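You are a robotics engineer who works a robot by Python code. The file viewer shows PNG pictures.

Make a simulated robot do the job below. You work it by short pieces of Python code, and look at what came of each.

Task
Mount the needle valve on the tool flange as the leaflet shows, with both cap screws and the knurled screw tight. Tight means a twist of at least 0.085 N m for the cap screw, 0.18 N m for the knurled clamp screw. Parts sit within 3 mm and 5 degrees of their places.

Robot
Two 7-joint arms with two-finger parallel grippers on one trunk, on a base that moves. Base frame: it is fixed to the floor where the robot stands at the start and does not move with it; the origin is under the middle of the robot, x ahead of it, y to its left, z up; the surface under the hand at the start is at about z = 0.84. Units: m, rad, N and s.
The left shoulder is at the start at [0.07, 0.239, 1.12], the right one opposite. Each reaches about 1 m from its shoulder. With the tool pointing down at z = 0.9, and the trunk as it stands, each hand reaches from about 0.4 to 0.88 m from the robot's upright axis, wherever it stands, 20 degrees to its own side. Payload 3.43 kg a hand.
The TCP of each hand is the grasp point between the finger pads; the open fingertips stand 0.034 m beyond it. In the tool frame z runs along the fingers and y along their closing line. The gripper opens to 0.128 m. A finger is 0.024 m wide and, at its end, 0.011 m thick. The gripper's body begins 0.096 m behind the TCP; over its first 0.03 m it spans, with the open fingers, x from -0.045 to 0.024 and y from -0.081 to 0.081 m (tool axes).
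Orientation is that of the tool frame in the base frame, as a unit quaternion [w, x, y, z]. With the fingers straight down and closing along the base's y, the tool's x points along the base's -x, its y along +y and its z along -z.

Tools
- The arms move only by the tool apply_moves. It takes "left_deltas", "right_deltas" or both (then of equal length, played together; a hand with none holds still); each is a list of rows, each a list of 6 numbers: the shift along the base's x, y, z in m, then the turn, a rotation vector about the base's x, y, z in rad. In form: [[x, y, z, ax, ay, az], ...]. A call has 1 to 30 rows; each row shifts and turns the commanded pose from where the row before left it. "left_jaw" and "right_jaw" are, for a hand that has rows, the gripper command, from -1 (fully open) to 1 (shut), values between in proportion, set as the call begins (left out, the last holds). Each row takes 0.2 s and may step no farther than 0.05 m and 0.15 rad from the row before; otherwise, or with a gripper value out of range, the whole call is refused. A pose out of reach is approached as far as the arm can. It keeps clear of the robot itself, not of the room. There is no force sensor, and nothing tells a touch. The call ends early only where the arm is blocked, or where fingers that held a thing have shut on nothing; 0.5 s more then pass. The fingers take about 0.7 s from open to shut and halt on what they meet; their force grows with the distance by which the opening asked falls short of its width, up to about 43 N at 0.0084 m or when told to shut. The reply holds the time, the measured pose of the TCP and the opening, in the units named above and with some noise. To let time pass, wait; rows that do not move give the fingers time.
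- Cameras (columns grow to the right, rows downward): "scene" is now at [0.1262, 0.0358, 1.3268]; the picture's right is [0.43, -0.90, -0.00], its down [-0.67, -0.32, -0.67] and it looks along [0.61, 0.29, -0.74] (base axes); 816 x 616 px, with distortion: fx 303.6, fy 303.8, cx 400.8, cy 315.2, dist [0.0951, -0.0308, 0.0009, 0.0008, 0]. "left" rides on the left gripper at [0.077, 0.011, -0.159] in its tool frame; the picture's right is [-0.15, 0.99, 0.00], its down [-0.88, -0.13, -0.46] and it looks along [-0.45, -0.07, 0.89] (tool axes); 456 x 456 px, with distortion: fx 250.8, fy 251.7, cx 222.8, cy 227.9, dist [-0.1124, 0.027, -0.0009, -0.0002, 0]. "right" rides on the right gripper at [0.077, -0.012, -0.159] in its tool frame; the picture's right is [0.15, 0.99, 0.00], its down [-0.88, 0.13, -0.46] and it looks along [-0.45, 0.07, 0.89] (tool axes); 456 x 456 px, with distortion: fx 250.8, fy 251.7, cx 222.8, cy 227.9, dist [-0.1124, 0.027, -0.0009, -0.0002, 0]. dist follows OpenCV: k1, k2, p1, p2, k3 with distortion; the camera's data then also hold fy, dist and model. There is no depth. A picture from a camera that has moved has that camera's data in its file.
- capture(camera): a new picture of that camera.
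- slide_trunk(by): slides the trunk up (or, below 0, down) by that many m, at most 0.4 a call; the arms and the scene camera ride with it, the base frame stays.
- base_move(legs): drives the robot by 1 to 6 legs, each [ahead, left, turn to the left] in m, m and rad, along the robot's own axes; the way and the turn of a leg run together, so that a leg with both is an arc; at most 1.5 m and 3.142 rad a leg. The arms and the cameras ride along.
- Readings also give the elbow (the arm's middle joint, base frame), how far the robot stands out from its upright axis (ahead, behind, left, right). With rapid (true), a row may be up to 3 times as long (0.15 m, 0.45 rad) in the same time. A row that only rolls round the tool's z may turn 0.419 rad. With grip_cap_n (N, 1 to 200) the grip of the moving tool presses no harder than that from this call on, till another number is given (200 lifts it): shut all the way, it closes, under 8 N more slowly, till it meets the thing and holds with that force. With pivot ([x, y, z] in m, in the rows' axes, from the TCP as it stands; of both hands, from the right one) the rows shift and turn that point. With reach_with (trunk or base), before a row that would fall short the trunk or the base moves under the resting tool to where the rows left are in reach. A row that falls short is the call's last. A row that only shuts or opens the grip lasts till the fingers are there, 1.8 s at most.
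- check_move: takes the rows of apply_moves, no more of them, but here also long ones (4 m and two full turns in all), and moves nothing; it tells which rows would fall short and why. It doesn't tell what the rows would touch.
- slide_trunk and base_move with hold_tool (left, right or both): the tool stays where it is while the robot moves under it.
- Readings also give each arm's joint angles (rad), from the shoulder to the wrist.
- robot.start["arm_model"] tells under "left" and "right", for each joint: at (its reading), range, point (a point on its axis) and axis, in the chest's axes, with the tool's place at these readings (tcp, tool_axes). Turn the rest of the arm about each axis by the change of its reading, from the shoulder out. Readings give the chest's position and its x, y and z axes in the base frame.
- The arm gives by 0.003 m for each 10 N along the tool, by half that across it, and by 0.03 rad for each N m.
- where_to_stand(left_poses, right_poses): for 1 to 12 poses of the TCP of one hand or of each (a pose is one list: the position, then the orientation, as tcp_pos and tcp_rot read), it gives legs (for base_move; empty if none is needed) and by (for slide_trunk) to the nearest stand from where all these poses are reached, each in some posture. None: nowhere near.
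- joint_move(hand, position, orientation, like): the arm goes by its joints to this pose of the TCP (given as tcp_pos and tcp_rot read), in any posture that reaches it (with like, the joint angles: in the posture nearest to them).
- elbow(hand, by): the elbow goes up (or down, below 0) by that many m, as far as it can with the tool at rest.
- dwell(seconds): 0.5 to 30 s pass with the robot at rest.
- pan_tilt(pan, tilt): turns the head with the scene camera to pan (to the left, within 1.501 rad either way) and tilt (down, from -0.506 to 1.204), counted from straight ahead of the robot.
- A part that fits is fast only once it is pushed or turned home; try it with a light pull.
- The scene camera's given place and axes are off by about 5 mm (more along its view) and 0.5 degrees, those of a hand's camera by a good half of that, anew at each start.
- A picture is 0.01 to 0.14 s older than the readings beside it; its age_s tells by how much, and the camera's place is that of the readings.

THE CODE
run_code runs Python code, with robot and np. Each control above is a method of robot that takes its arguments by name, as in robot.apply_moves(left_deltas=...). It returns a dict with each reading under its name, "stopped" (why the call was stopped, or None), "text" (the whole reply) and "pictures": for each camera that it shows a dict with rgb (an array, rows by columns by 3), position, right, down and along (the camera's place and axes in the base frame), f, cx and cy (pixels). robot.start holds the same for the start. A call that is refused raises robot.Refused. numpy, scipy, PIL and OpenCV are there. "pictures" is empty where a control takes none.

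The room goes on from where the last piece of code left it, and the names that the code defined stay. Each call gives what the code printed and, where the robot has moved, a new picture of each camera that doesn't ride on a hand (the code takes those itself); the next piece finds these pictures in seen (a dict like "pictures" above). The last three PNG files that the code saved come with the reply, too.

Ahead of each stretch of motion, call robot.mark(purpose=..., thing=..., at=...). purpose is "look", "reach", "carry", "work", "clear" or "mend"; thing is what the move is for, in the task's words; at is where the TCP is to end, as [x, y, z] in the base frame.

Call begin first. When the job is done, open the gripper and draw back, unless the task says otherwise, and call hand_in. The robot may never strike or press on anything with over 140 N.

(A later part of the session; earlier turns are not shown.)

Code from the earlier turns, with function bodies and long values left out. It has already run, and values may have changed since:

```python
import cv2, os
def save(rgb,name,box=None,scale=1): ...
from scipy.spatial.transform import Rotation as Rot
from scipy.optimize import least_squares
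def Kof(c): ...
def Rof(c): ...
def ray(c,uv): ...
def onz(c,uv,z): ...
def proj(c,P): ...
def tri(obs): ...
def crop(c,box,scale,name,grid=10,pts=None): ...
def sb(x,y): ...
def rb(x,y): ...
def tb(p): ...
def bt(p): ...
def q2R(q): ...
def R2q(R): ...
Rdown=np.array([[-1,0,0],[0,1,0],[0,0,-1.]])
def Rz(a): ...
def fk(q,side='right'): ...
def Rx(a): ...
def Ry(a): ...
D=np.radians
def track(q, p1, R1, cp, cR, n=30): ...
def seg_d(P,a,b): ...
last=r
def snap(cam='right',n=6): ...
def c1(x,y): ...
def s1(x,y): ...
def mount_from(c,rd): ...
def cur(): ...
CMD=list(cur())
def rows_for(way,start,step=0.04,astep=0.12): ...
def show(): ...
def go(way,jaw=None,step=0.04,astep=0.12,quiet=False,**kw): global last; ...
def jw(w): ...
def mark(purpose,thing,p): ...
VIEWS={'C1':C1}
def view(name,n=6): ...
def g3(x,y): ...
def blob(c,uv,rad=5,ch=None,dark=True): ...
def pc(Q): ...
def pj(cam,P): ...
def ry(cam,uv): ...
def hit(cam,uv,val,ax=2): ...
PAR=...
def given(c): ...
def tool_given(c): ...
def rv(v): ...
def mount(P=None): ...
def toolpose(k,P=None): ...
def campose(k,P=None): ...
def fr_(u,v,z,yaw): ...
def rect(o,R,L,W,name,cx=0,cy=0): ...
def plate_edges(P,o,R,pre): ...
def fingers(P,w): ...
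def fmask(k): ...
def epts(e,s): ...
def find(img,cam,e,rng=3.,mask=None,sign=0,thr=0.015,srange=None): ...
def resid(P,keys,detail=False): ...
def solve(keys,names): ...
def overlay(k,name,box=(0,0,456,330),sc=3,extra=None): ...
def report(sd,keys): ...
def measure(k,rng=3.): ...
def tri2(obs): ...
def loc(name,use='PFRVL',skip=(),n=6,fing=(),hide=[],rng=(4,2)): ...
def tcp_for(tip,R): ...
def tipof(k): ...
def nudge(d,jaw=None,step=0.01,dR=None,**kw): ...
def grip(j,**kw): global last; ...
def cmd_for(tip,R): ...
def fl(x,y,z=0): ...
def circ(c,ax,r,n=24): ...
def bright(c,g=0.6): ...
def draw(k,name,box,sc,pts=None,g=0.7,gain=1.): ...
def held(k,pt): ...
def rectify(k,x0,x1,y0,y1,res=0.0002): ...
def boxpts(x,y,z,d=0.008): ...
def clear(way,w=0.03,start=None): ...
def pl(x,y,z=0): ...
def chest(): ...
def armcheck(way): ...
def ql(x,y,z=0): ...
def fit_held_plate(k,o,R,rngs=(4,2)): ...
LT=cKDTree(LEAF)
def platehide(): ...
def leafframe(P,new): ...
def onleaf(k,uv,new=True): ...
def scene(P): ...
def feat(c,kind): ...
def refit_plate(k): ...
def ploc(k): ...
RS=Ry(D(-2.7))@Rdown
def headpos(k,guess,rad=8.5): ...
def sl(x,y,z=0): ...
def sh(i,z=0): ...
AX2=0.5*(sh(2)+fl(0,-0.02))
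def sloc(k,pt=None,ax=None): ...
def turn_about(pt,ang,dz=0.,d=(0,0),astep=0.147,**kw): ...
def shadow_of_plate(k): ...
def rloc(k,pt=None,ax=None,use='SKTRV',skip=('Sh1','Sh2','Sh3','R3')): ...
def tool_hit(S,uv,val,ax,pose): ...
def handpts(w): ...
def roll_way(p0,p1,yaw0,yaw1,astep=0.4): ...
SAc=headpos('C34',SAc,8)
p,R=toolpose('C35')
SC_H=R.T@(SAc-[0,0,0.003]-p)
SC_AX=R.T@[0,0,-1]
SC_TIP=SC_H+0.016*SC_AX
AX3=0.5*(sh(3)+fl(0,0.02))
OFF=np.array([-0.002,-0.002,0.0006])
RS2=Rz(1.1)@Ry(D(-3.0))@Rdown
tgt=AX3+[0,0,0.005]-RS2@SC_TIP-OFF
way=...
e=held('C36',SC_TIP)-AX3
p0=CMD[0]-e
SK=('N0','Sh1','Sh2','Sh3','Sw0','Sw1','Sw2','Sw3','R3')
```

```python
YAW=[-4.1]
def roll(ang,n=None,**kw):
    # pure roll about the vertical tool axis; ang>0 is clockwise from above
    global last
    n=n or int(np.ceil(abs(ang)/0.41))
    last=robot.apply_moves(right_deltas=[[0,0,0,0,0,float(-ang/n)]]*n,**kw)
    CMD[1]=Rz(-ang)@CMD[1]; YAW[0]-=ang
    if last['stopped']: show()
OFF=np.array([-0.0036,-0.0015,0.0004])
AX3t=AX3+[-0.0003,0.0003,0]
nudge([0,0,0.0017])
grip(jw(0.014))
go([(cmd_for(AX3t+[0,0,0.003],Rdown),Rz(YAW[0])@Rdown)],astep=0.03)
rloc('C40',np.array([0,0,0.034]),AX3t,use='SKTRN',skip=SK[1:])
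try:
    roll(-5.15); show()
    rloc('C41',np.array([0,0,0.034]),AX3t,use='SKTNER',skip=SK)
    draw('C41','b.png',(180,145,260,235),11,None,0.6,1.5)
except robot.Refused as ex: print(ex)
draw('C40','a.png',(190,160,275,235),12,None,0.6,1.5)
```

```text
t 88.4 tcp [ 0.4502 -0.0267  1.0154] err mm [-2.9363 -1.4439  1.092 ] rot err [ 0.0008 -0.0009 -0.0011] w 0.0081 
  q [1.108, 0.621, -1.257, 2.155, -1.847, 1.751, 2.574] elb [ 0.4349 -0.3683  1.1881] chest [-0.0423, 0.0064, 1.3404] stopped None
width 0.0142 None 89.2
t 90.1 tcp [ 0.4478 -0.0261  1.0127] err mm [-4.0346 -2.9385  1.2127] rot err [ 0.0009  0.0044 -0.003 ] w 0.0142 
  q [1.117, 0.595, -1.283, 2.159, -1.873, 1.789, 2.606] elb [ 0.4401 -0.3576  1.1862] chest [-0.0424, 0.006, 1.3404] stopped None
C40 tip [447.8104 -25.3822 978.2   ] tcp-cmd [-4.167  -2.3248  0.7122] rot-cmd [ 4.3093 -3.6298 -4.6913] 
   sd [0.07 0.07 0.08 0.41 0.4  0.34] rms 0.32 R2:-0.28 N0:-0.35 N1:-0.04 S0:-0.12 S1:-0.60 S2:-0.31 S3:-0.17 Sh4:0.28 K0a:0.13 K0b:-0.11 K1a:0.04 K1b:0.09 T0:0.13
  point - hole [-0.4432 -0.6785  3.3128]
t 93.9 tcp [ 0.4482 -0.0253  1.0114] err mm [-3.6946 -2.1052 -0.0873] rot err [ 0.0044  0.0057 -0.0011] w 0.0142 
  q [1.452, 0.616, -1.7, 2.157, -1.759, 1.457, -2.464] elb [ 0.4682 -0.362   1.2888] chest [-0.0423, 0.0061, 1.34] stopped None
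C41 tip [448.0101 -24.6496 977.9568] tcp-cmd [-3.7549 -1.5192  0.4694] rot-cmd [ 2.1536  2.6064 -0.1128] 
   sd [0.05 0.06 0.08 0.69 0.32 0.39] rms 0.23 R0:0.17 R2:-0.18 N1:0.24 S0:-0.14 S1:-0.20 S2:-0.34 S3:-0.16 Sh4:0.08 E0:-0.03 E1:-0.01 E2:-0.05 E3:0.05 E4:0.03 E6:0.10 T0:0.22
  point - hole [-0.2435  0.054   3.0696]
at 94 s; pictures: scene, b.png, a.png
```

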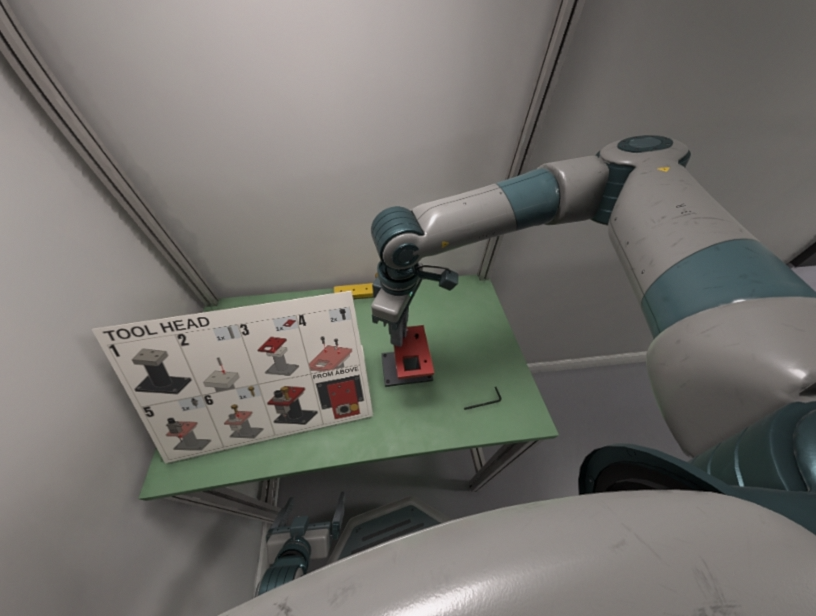

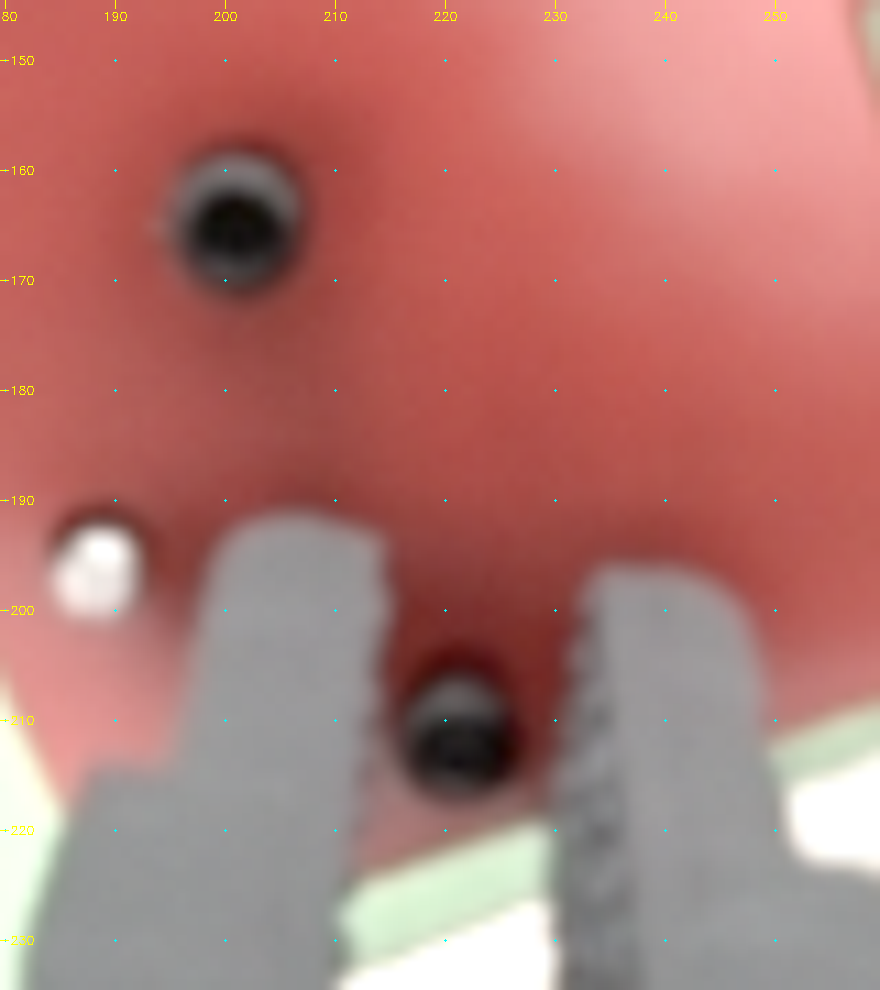

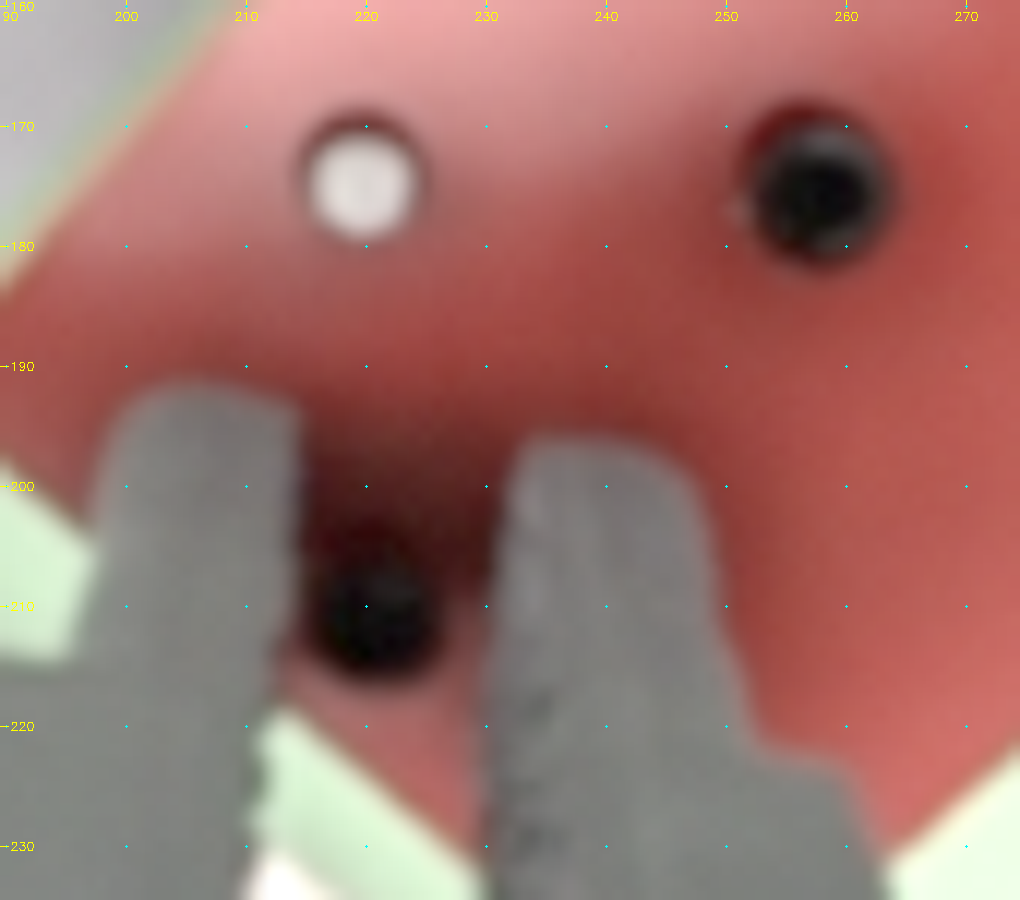

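```python
import io,contextlib
NV=[100]
def qloc(use,skip,n=4):
    NV[0]+=1; k='D%d'%NV[0]
    with contextlib.redirect_stdout(io.StringIO()): loc(k,use=use,skip=skip,rng=(3,1.5),n=n)
    p,R=toolpose(k); return k,p+R@[0,0,0.034],Rot.from_matrix(R@CMD[1].T).as_rotvec()
def endloc(): return qloc('SKTRN',SK[1:])
def startloc(): return qloc('SKTNER',SK)
def fmt(t,ax): return '%s tip %s rot %s q7 %.3f w %.4f'%(t[0],np.round((t[1]-ax)*1e3,2),np.round(t[2]*1e3,1),VIEWS[t[0]]['rd']['right_joint angles'][6],VIEWS[t[0]]['rd']['right_gripper_width'])
def qgrip(j,**kw):
    with contextlib.redirect_stdout(io.StringIO()): grip(j,**kw)
def stroke(ax,ang=5.15,wopen=0.014,**kw):
    qgrip(1,**kw); a=startloc(); print(' gripped ',fmt(a,ax))
    roll(ang); b=endloc(); print(' turned  ',fmt(b,ax),last['stopped'])
    st=last['stopped']
    qgrip(jw(wopen)); c=endloc(); print(' released',fmt(c,ax))
    drawn=(c[1]-b[1])[2]*1e3; lag=(b[2]-c[2])[2]*1e3
    print('  drawn in %.2f mm, twist lag %.1f mrad'%(drawn,lag)); return drawn,lag,st,c[0]
res=stroke(AX3t)
draw(res[3],'a.png',(190,160,275,235),12,None,0.6,1.5)
```

```text
gripped  D101 tip [0.18 0.31 2.93] rot [ 2.5 -4.  -0.3] q7 -2.457 w 0.0085
 turned   D102 tip [0.06 0.03 2.27] rot [-1.6 -6.4 -3.3] q7 2.608 w 0.0085 None
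 released D103 tip [-1.51 -0.38  3.38] rot [ 0.5 -2.6 -7.6] q7 2.608 w 0.0146
  drawn in 1.11 mm, twist lag 4.3 mrad
at 98 s; pictures: scene, a.png
```

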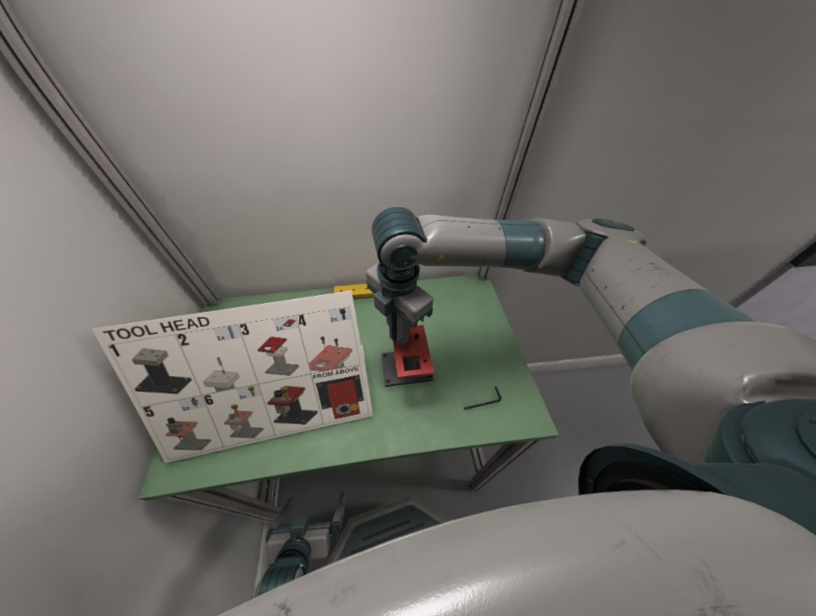

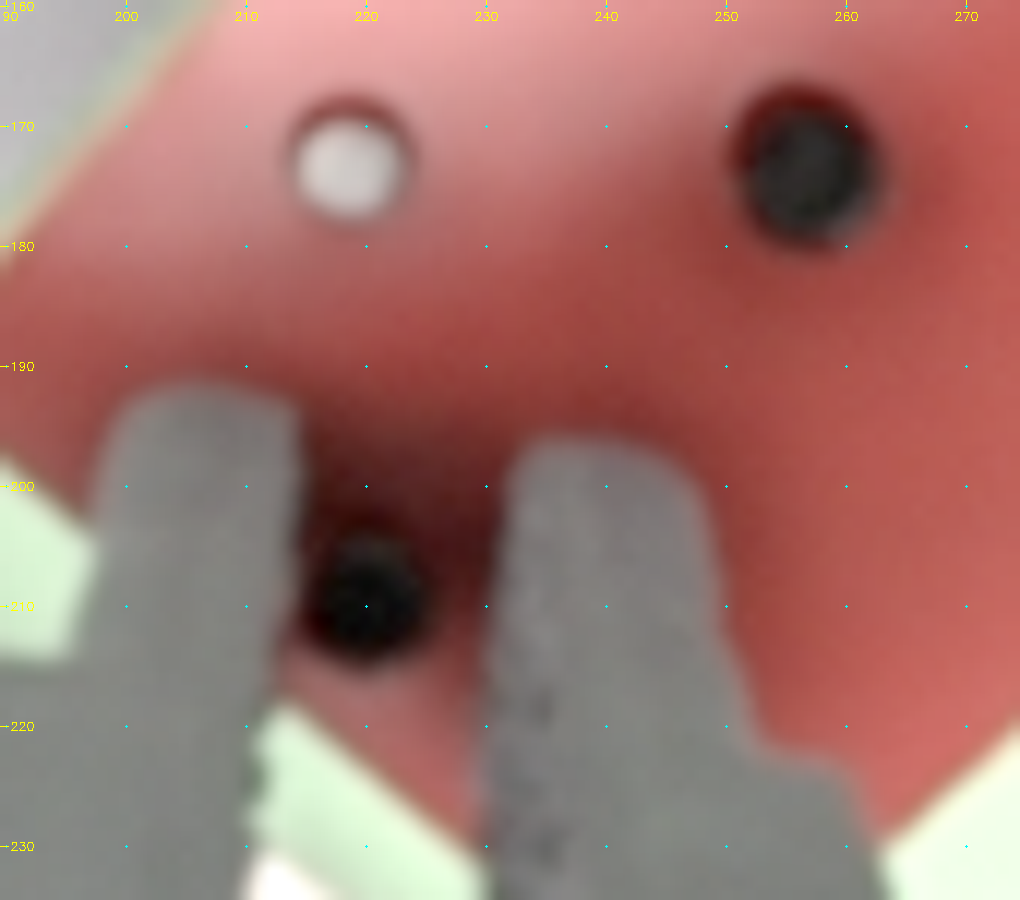

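```python
def stroke(ax,ang=5.55,wopen=0.014,**kw):
    qgrip(1,**kw); a=startloc(); print(' gripped ',fmt(a,ax))
    roll(ang); b=endloc(); print(' turned  ',fmt(b,ax),last['stopped'],'q6',last['right_joint angles'][5])
    st=last['stopped']
    qgrip(jw(wopen)); c=endloc(); print(' released',fmt(c,ax))
    drawn=(a[1]-b[1])[2]*1e3; lag=(b[2]-c[2])[2]*1e3
    print('  drawn in %.2f / %.2f mm, twist lag %.1f mrad'%(drawn,(c[1]-b[1])[2]*1e3,lag)); return drawn,lag,st,c[0]
nudge([0.0007,0.0003,-0.0008])
for i in range(4):
    roll(YAW[0]-1.45)
    res=stroke(AX3t)
    if res[2] or res[0]<0.3: break
draw(res[3],'a.png',(190,160,275,235),12,None,0.6,1.5)
```

```text
t 98.8 tcp [ 0.4482 -0.0263  1.011 ] err mm [-4.3643 -3.3896  0.3127] rot err [0.0028 0.0003 0.0014] w 0.0146 
  q [1.114, 0.593, -1.278, 2.157, -1.876, 1.792, 2.599] elb [ 0.4386 -0.357   1.1848] chest [-0.0424, 0.006, 1.3399] stopped None
 gripped  D104 tip [0.16 0.48 2.74] rot [ 2.4 -4.8  0.7] q7 -2.854 w 0.0085
 turned   D105 tip [-0.11  0.22  1.55] rot [ 1.1 -2.9  3.5] q7 2.601 w 0.0084 None q6 1.784
 released D106 tip [-0.07 -0.01  2.59] rot [ 1.6 -1.7 -0.9] q7 2.602 w 0.0144
  drawn in 1.19 / 1.04 mm, twist lag 4.5 mrad
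 gripped  D107 tip [0.14 0.62 3.22] rot [0.4 2.8 1.4] q7 -2.862 w 0.0092
 turned   D108 tip [-0.24  0.29  1.96] rot [0.5 0.9 3. ] q7 2.601 w 0.0092 None q6 1.787
 released D109 tip [-1.01  0.09  2.02] rot [ 1.2  2.3 -2.1] q7 2.601 w 0.0134
  drawn in 1.27 / 0.06 mm, twist lag 5.0 mrad
 gripped  D110 tip [0.18 0.69 2.62] rot [ 1.8  2.3 -1.9] q7 -2.857 w 0.0086
 turned   D111 tip [-0.27  0.39  1.46] rot [ 4.3 -1.7  3.2] q7 2.601 w 0.0086 None q6 1.773
 released D112 tip [0.15 0.29 2.68] rot [-0.2 -0.1 -4.5] q7 2.608 w 0.0135
  drawn in 1.16 / 1.21 mm, twist lag 7.7 mrad
 gripped  D113 tip [0.24 0.78 2.6 ] rot [ 1.7 -3.1  0.6] q7 -2.855 w 0.0084
 turned   D114 tip [0.   0.1  1.91] rot [ 2.7 -4.1  4.1] q7 2.608 w 0.0088 None q6 1.778
 released D115 tip [-0.17 -0.2   2.09] rot [-1.6 -2.6 -4.3] q7 2.609 w 0.0137
  drawn in 0.69 / 0.18 mm, twist lag 8.4 mrad
at 132 s; pictures: scene, a.png
```

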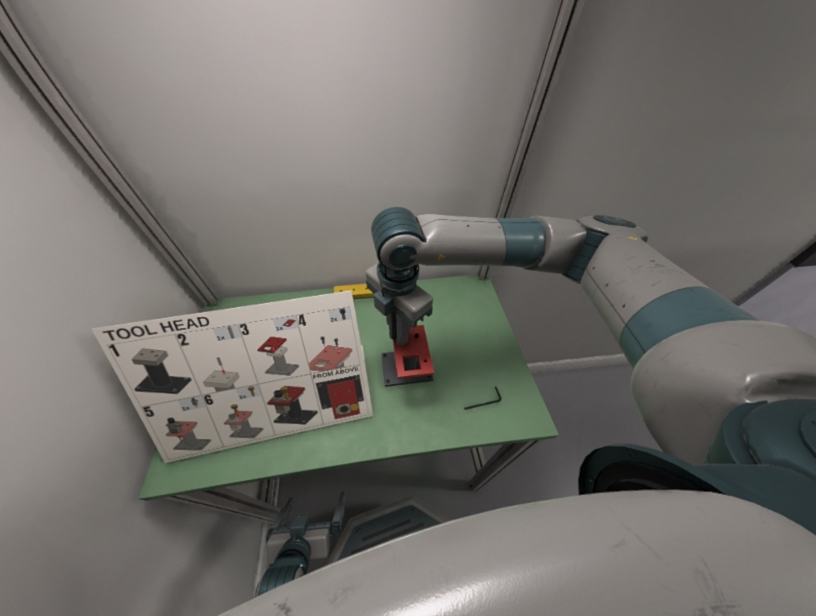

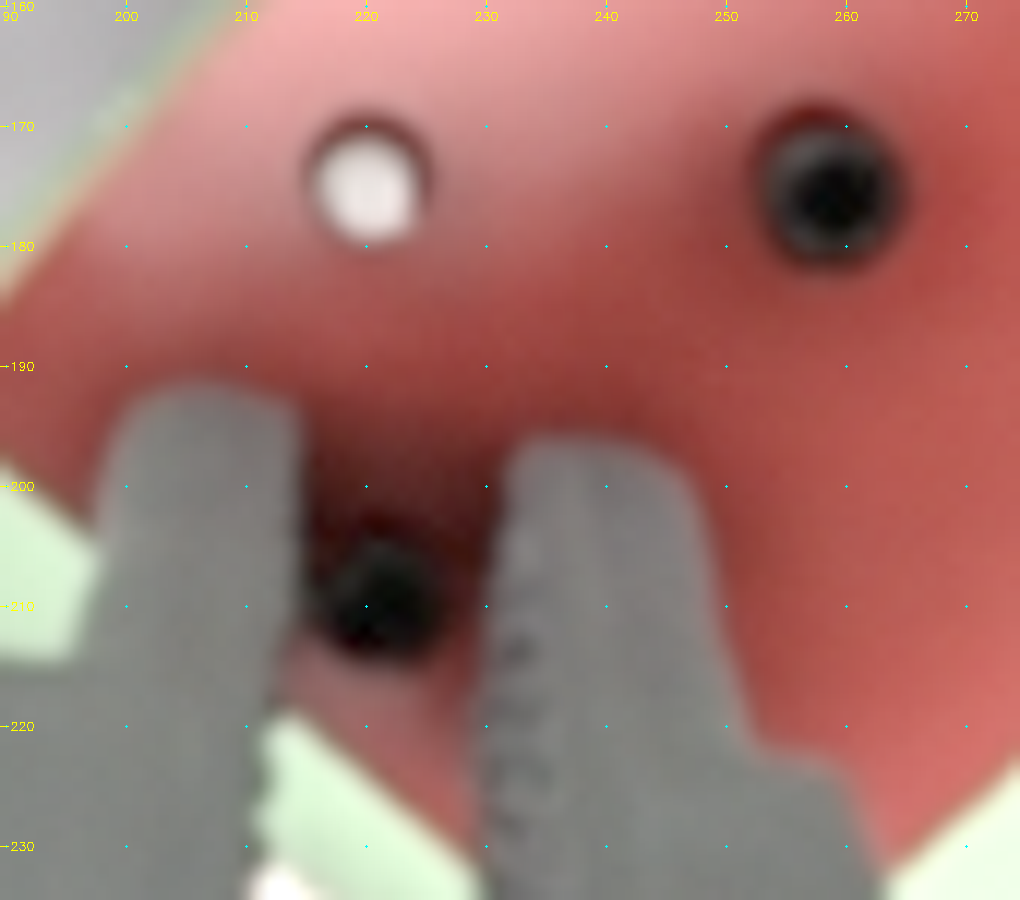

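```python
def head_top(k,ax,r=0.00425,h0=0.008):
    cam=campose(k); img=feat(VIEWS[k],'red'); d=ax-cam[0]; a0=np.arctan2(d[1],d[0])/(2*np.pi); h=h0
    for it in range(3):
        e=('c',ax+[0,0,h],np.eye(3),r); m=find(img,cam,e,2.5,None,-1,0.0005,(a0-0.08,a0+0.08,9))
        if m is None: return np.nan
        f=lambda hh: ((m[:,1:3]-pj(cam,epts(('c',ax+[0,0,hh],np.eye(3),r),m[:,0])))*m[:,3:5]).sum(1).mean()
        h-=f(h)*1e-4/(f(h+1e-4)-f(h))
    return h*1e3
print('end views  ',[(k,round(head_top(k,AX3t),1)) for k in ['C39','C40','D102','D103','D105','D106','D108','D109','D111','D112','D114','D115']])
print('start views',[(k,round(head_top(k,AX3t),1)) for k in ['C37','C41','D101','D104','D107','D110','D113']])
print('other screw',[(k,round(head_top(k,AX2),1)) for k in ['C40','C41','D103','D104','D115','D113']])
ims=[]
for k in ['C37','D101','D104','D107','D110','D113','C40','D103','D106','D109','D112','D115']:
    u=pj(campose(k),AX3t); M=np.array([[1/12,0,u[0]-11],[0,1/12,u[1]-12]]); ims.append(np.clip(1.6*255*(cv2.warpAffine(VIEWS[k]['rgb'],M,(264,330),flags=cv2.INTER_CUBIC|cv2.WARP_INVERSE_MAP).clip(0)/255)**0.6,0,255))
save(np.concatenate([np.concatenate(ims[:6],1),np.concatenate(ims[6:],1)]),'a.png')
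```

```text
end views   [('C39', np.float64(11.1)), ('C40', np.float64(10.7)), ('D102', np.float64(10.1)), ('D103', np.float64(10.0)), ('D105', np.float64(9.2)), ('D106', np.float64(9.3)), ('D108', np.float64(8.7)), ('D109', np.float64(8.5)), ('D111', np.float64(7.8)), ('D112', np.float64(8.0)), ('D114', np.float64(7.2)), ('D115', np.float64(6.8))]
start views [('C37', np.float64(11.7)), ('C41', np.float64(11.0)), ('D101', np.float64(11.0)), ('D104', np.float64(10.5)), ('D107', np.float64(9.9)), ('D110', np.float64(9.0)), ('D113', np.float64(8.5))]
other screw [('C40', np.float64(12.5)), ('C41', np.float64(13.9)), ('D103', np.float64(12.5)), ('D104', np.float64(15.3)), ('D115', np.float64(12.5)), ('D113', np.float64(15.6))]
at 132 s; pictures: a.png
```

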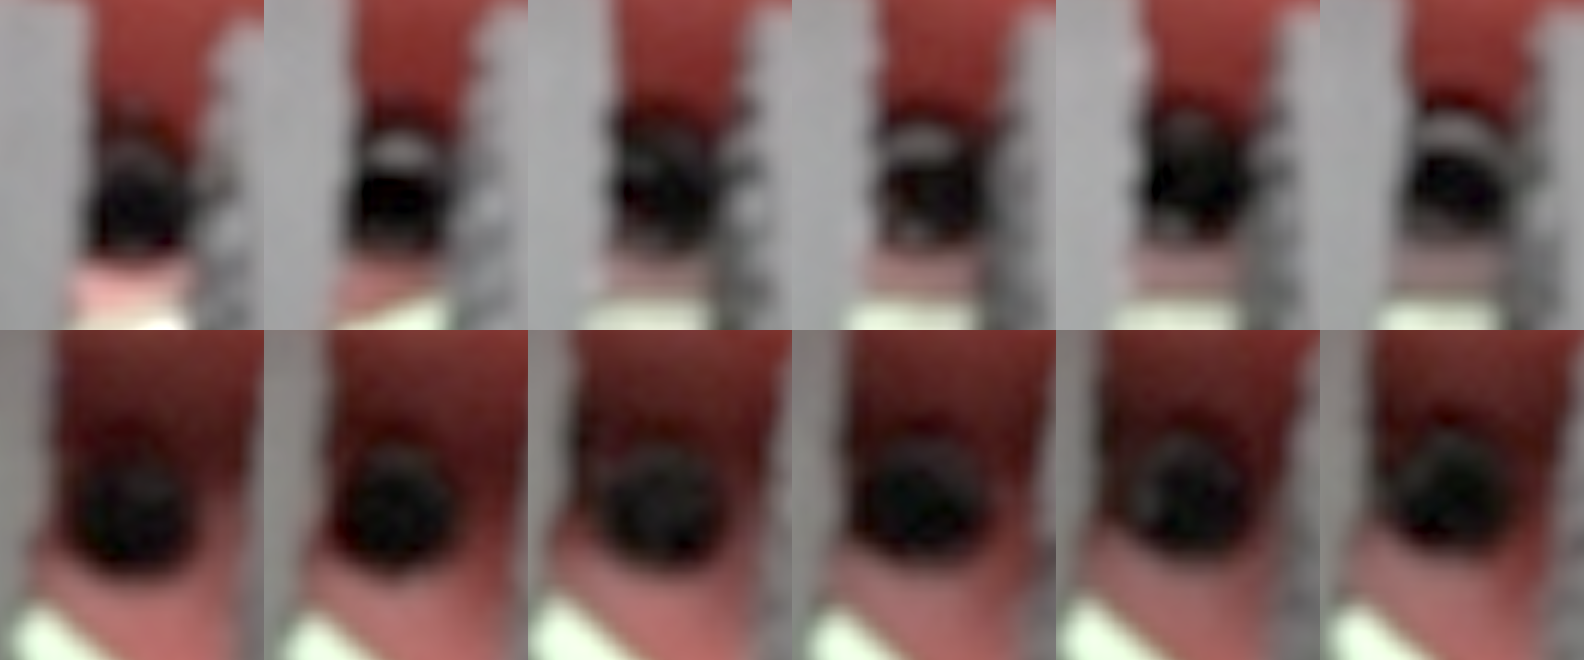

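```python
def stroke(ax,ang=5.55,wopen=0.014,release=True,**kw):
    qgrip(1,**kw); a=startloc(); print(' gripped ',fmt(a,ax))
    roll(ang); b=endloc(); print(' turned  ',fmt(b,ax),last['stopped'],'q6',last['right_joint angles'][5])
    st=last['stopped']; c=b
    if release and not st: qgrip(jw(wopen)); c=endloc(); print(' released',fmt(c,ax))
    drawn=(a[1]-b[1])[2]*1e3; lag=(b[2]-c[2])[2]*1e3; h=[head_top(t[0],ax) for t in (a,b,c)]
    print('  drawn in %.2f mm, twist lag %.1f mrad, head top start %.1f end %.1f %.1f'%(drawn,lag,*h)); return drawn,lag,st,c[0],np.mean(h[1:])
for i in range(2):
    roll(YAW[0]-1.45)
    res=stroke(AX3t)
    if res[2] or res[1]>12: break
draw(res[3],'a.png',(190,160,275,235),12,None,0.6,1.5)
```

```text
gripped  D116 tip [0.14 0.18 2.71] rot [ 2.3 -3.4  1.9] q7 -2.857 w 0.0085
 turned   D117 tip [-0.04  0.04  2.58] rot [-4.9  0.3  3.8] q7 2.604 w 0.0088 None q6 1.782
 released D118 tip [-0.07 -0.1   2.68] rot [-3.8  1.3  0.9] q7 2.602 w 0.0140
  drawn in 0.13 mm, twist lag 2.9 mrad, head top start 7.5 end 7.5 6.8
 gripped  D119 tip [0.16 0.62 2.45] rot [ 1.2 -1.8  1.5] q7 -2.859 w 0.0086
 turned   D120 tip [-0.01  0.17  3.34] rot [ 2.4 -1.1  9.7] q7 2.601 w 0.0085 None q6 1.775
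 released D121 tip [ 0.06 -0.37  2.04] rot [-2.8  0.9  1.1] q7 2.602 w 0.0133
  drawn in -0.89 mm, twist lag 8.5 mrad, head top start 7.7 end 7.0 6.9
at 147 s; pictures: scene, a.png
```

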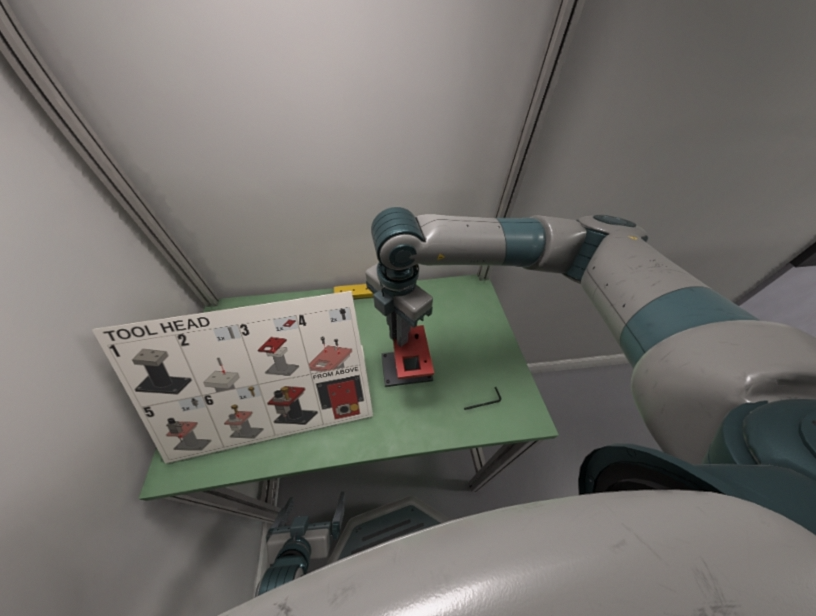

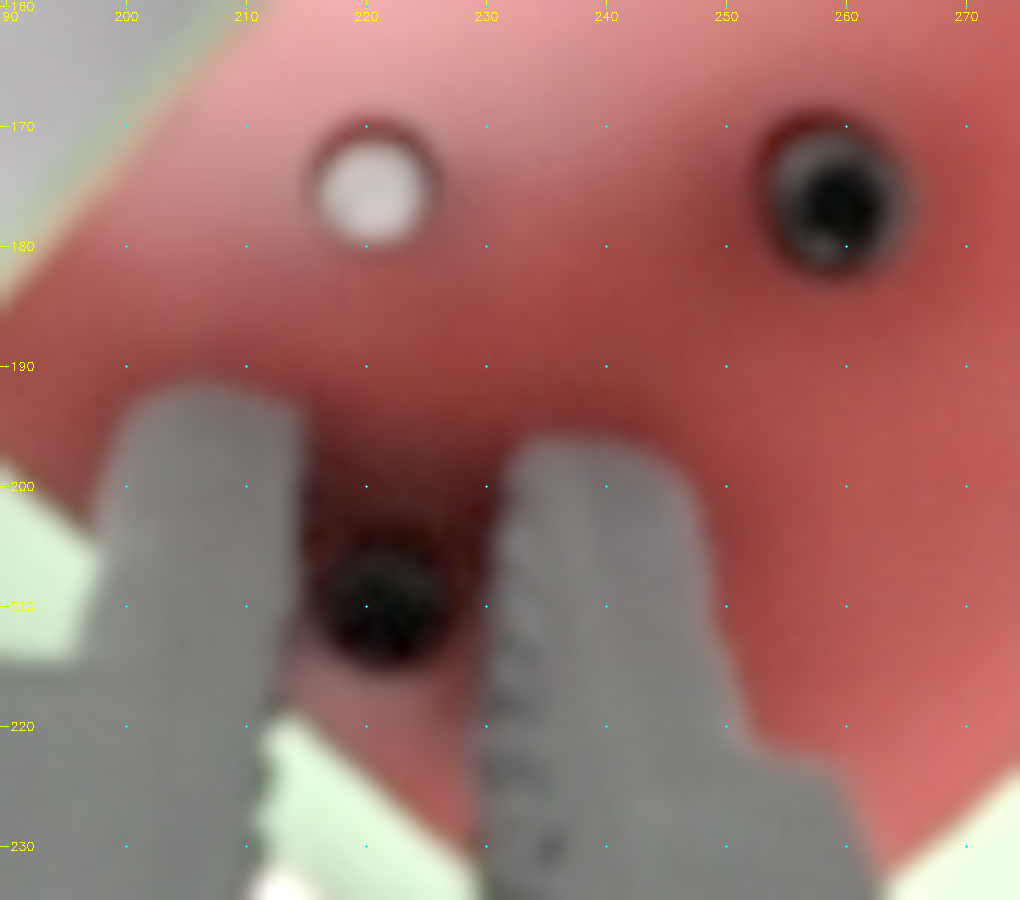

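```python
AX2t=AX2+[-0.0003,0.0005,0]
p0=CMD[0].copy(); p1=p0+(AX2t-AX3t)+[-0.0005,0.0003,0]
mark('reach','first cap screw',p1)
y=YAW[0]; way=[]
for i,pp in enumerate([p0+[0,0,0.006],p0+[0,0,0.012],p0+(p1-p0)*0.25+[0,0,0.014],p0+(p1-p0)*0.5+[0,0,0.014],p0+(p1-p0)*0.75+[0,0,0.014],p1+[0,0,0.013],p1+[0,0,0.012]]):
    y+=0.145; way.append((pp,Rz(y)@Rdown))
go(way,astep=0.15,jaw=None); YAW[0]=y
t1=qloc('SKTRN',SK[1:]); print(fmt(t1,AX2t))
roll(YAW[0]+1.6); t2=qloc('SKTRN',SK[1:]); print(fmt(t2,AX2t))
roll(YAW[0]-0.9); t3=startloc(); print(fmt(t3,AX2t))
ims=[]
for k in (t1[0],t2[0],t3[0]):
  for ax in (AX3t,AX2t):
    u=pj(campose(k),ax); M=np.array([[1/12,0,u[0]-11],[0,1/12,u[1]-12]]); ims.append(np.clip(1.6*255*(cv2.warpAffine(VIEWS[k]['rgb'],M,(264,330),flags=cv2.INTER_CUBIC|cv2.WARP_INVERSE_MAP).clip(0)/255)**0.6,0,255))
save(np.concatenate(ims,1),'a.png')
def head_fit(keys,ax,h0):
    x=np.array([0,0,h0*1e3,4.6])
    for it in range(2):
        M=[]
        for k in keys:
            cam=campose(k); d=ax-cam[0]; a0=np.arctan2(d[1],d[0])/(2*np.pi)
            m=find(feat(VIEWS[k],'red'),cam,('c',ax+x[:3]*1e-3,np.eye(3),x[3]*1e-3),2,None,-1,0.0005,(a0-0.22,a0+0.22,13))
            if m is not None: M.append((cam,m))
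        f=lambda x: np.concatenate([((m[:,1:3]-pj(cam,epts(('c',ax+x[:3]*1e-3,np.eye(3),x[3]*1e-3),m[:,0])))*m[:,3:5]).sum(1) for cam,m in M])
        s=least_squares(f,x,loss='soft_l1',f_scale=0.2); x=s.x
    return x,np.std(s.fun)
print('left ',head_fit([t1[0],t2[0],'D118','D121'],AX3t,0.005))
print('right',head_fit([t1[0],t2[0],t3[0],'D118','D121','D116','D119','C41'],AX2t,0.0085))
```

```text
t 149.1 tcp [ 0.4481 -0.0644  1.0237] err mm [-3.9104 -2.0557  1.0127] rot err [-0.001   0.0062  0.0017] w 0.0133 
  q [1.211, 0.709, -1.37, 2.213, -1.808, 1.703, 1.574] elb [ 0.4378 -0.4002  1.2247] chest [-0.0415, 0.0036, 1.3397] stopped None
D122 tip [-0.78 -0.58 14.46] rot [ 0.4  4.9 -3.2] q7 1.574 w 0.0133
D123 tip [ 0.18 -0.17 14.31] rot [-1.7  2.   0.1] q7 0.105 w 0.0133
D124 tip [-0.58  0.08 14.23] rot [1.5 3.3 1.2] q7 -2.372 w 0.0133
left  (array([ 0.2706, -0.1592,  5.8171,  4.8977]), np.float64(0.21498064294738667))
right (array([ 0.2803, -0.1853,  9.9671,  5.0496]), np.float64(0.29974571189653143))
at 152 s; pictures: scene, a.png
```

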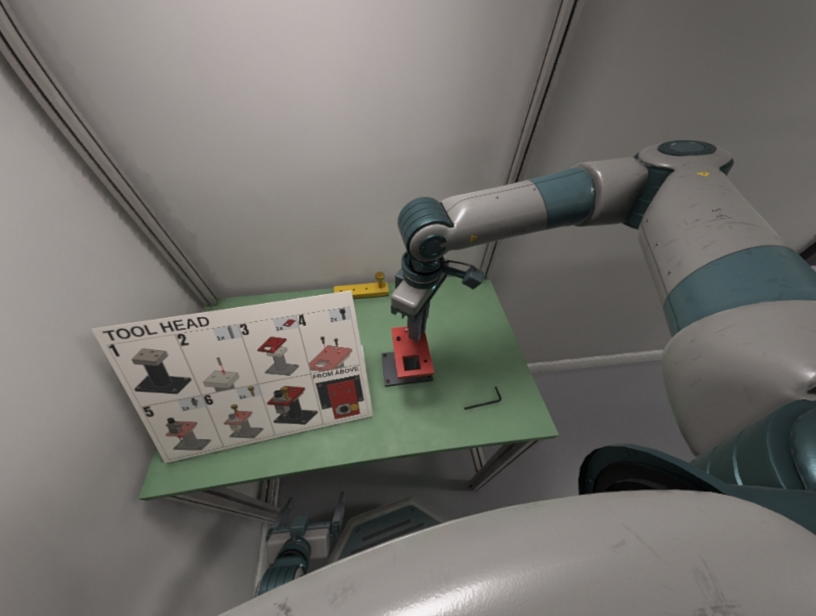

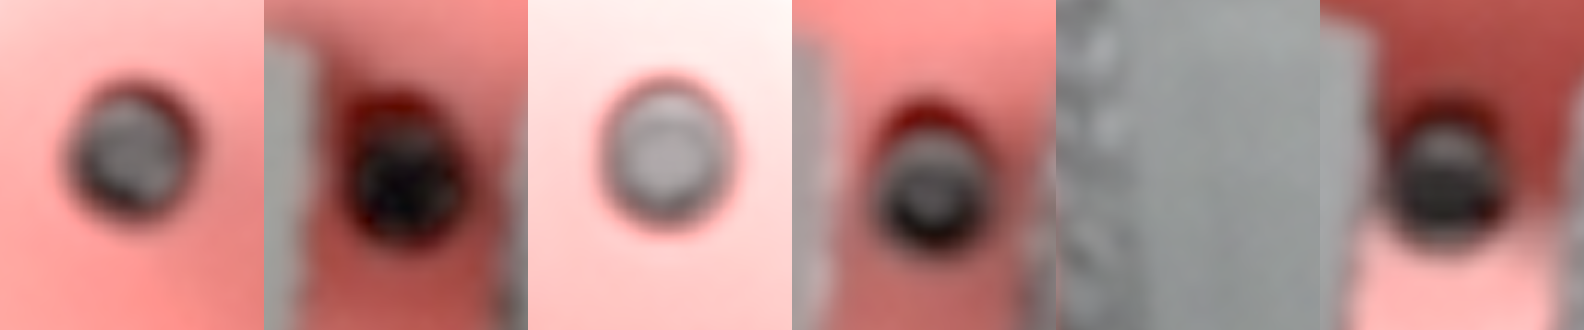

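```python
AX2t=AX2t+[0.0003,-0.0002,0]
tgt=CMD[0]+[0.0007,0.0,-0.0123]
go([(tgt,Rz(1.45)@Rdown)],astep=0.14); YAW[0]=1.45
mark('work','first cap screw',CMD[0])
for i in range(5):
    if i: roll(YAW[0]-1.45)
    res=stroke(AX2t)
    if res[2] or res[0]<0.2: break
draw(res[3],'a.png',(170,160,275,235),10,None,0.6,1.5)
```

```text
t 153.8 tcp [ 0.449  -0.0646  1.0105] err mm [-3.7394 -2.3031  0.1127] rot err [-0.0003  0.0045  0.0043] w 0.0133 
  q [1.435, 0.716, -1.688, 2.203, -1.775, 1.466, -2.923] elb [ 0.4508 -0.399   1.2909] chest [-0.0413, 0.0044, 1.3397] stopped None
 gripped  D125 tip [0.14 0.97 1.92] rot [3.2 3.  3. ] q7 -2.925 w 0.0083
 turned   D126 tip [-0.94  0.79  1.02] rot [3.5 0.  0.1] q7 2.545 w 0.0083 None q6 1.782
 released D127 tip [-0.61  0.85  2.62] rot [4.4 1.4 0.8] q7 2.543 w 0.0135
  drawn in 0.90 mm, twist lag -0.7 mrad, head top start 11.4 end 11.0 10.9
 gripped  D128 tip [0.14 0.96 1.78] rot [ 6.9  0.9 -1.1] q7 -2.920 w 0.0088
 turned   D129 tip [-0.83  0.8   0.92] rot [-0.4 -3.6  3.3] q7 2.548 w 0.0088 None q6 1.777
 released D130 tip [-0.47  1.65  2.12] rot [ 1.6 -2.5  1.1] q7 2.548 w 0.0139
  drawn in 0.86 mm, twist lag 2.1 mrad, head top start 10.7 end 10.1 10.2
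 gripped  D131 tip [0.14 0.88 1.95] rot [ 4.   1.9 -1.1] q7 -2.920 w 0.0083
 turned   D132 tip [-0.9   0.7   1.05] rot [ 0.5 -0.   4.1] q7 2.543 w 0.0083 None q6 1.782
 released D133 tip [0.37 0.51 2.51] rot [-0.2 -5.9 -4. ] q7 2.552 w 0.0136
  drawn in 0.90 mm, twist lag 8.1 mrad, head top start 9.7 end 9.2 9.0
 gripped  D134 tip [0.14 0.67 1.9 ] rot [ 5.  -1.4 -0.5] q7 -2.918 w 0.0083
 turned   D135 tip [-0.79  0.6   1.03] rot [ 3.   0.8 -1.3] q7 2.550 w 0.0083 None q6 1.778
 released D136 tip [0.58 0.18 2.15] rot [ 3.7 -6.6 -2.8] q7 2.546 w 0.0145
  drawn in 0.87 mm, twist lag 1.4 mrad, head top start 8.7 end 8.3 8.3
 gripped  D137 tip [0.16 0.92 1.73] rot [ 5.  -0.8 -0.8] q7 -2.915 w 0.0085
 turned   D138 tip [-0.64  0.39  1.1 ] rot [ 2.  -2.5  4.4] q7 2.543 w 0.0086 None q6 1.778
 released D139 tip [0.87 0.98 2.36] rot [ 2.3 -1.2  2.4] q7 2.541 w 0.0134
  drawn in 0.62 mm, twist lag 2.0 mrad, head top start 8.2 end 7.6 7.7
at 192 s; pictures: scene, a.png
```

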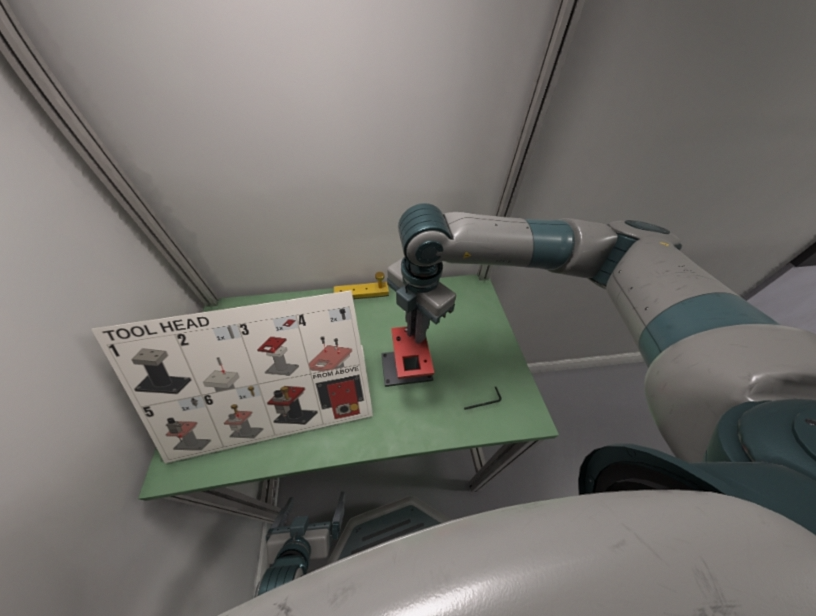

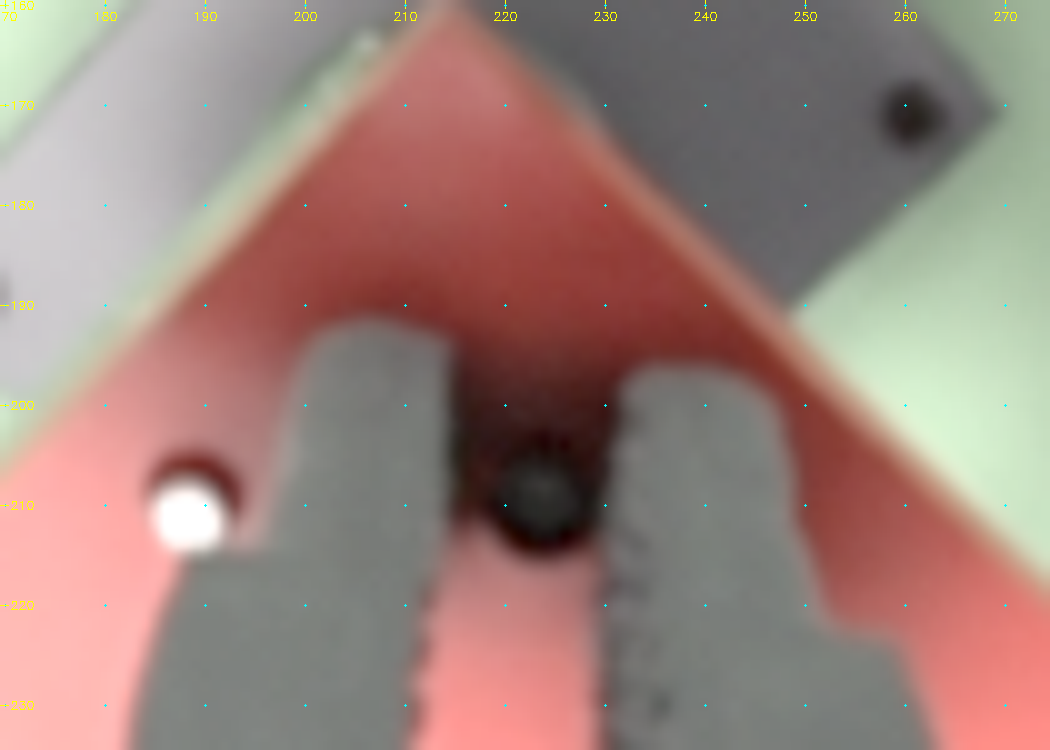

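```python
roll(YAW[0]-1.45)
qgrip(1); a=startloc(); print(fmt(a,AX2t),head_top(a[0],AX2t))
roll(2.89); b=qloc('SKTRN',SK[1:]); print(fmt(b,AX2t),head_top(b[0],AX2t))
qgrip(jw(0.016)); c=qloc('SKTRN',SK[1:]); print(fmt(c,AX2t),head_top(c[0],AX2t))
print('right',head_fit([c[0],'D139',a[0]],AX2t,0.006))
print('left',head_fit([c[0],'D122','D123','D118','D121'],AX3t,0.006))
draw(c[0],'a.png',(170,140,275,235),10,None,0.6,1.3)
# valve geometry in its own frame (x along the body toward the needle, z up, origin on the axis at mid body)
def vframe(P=None):
    P=P or PAR; return np.array([P['vu'],P['vv'],P['vz']-0.0165]),Rz(P['vyaw'])
vo,vR=vframe()
def vh(k,p,z): return (hit(campose(k),p,vo[2]+z)-vo)@vR*1e3
print('cap',vh('C5',g3(862,395),0.012),vh('C5',g3(900,347),0),vh('C5',g3(900,443),0))
print('needle tip',vh('C4',(408,172.5),0),'hub',vh('C4',(386.5,171),0))
for n,o in {'long ear a':{'C5':g3(966,546),'C16':g3(1211,396),'C33':g3(1231,604)},'long ear b':{'C5':g3(984,547),'C16':g3(1220,375),'C33':g3(1249,605)},'short ear a':{'C5':g3(1012,310),'C16':g3(969,345),'C33':g3(1318,381)},'short ear b':{'C5':g3(1033,311),'C16':g3(974,320),'C33':g3(1335,382)}}.items():
    P,e=tri2(o); print(n,(P-vo)@vR*1e3,e)
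cam=campose('C33'); d=ry(cam,g3(1218,563))@vR; o=(cam[0]-vo)@vR; print('ear hole',(o+d*(-0.0262-o[0])/d[0])*1e3)
draw('C33','b.png',(365,115,456,210),10,None,0.6,1.3); draw('C16','c.png',(300,0,440,180),6,None,0.6,1.3)
```

```text
D140 tip [0.08 0.37 1.74] rot [ 3.7  0.3 -3.4] q7 -2.916 w 0.0085 7.452419143930092
D141 tip [0.31 0.08 2.38] rot [-2.8 -2.5  2.2] q7 -0.058 w 0.0082 8.236712864709586
D142 tip [0.72 0.01 2.44] rot [-1.3 -1.8  0.3] q7 -0.058 w 0.0162 7.873098762698776
right (array([ 0.0581, -0.1228,  7.6756,  4.2648]), np.float64(0.30082635912786826))
left (array([ 0.3264, -0.1741,  5.7453,  4.9653]), np.float64(0.2042936578165779))
cap [-63.5804   1.906   12.    ] [-52.1595  12.8453   0.    ] [-48.3327 -12.3778   0.    ]
needle tip [91.6557 -0.3911  0.    ] hub [64.1024  0.0296  0.    ]
long ear a [-27.662  -37.748   10.6347] [array([ 0.18, -0.33]), array([-0.26,  0.06]), array([-0.11,  0.49])]
long ear b [-22.7659 -37.3923  11.6081] [array([ 0.19, -0.44]), array([-0.05,  0.04]), array([-0.19,  0.46])]
short ear a [-27.9481  24.099   10.8029] [array([ 0.22, -0.02]), array([0.32, 0.07]), array([-0.2 , -0.29])]
short ear b [-22.4886  24.173   10.1416] [array([-0.13, -0.03]), array([ 0.49, -0.13]), array([ 0.01, -0.37])]
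ear hole [-26.2    -29.8872  -2.3469]
at 199 s; pictures: scene, a.png, b.png, c.png
```

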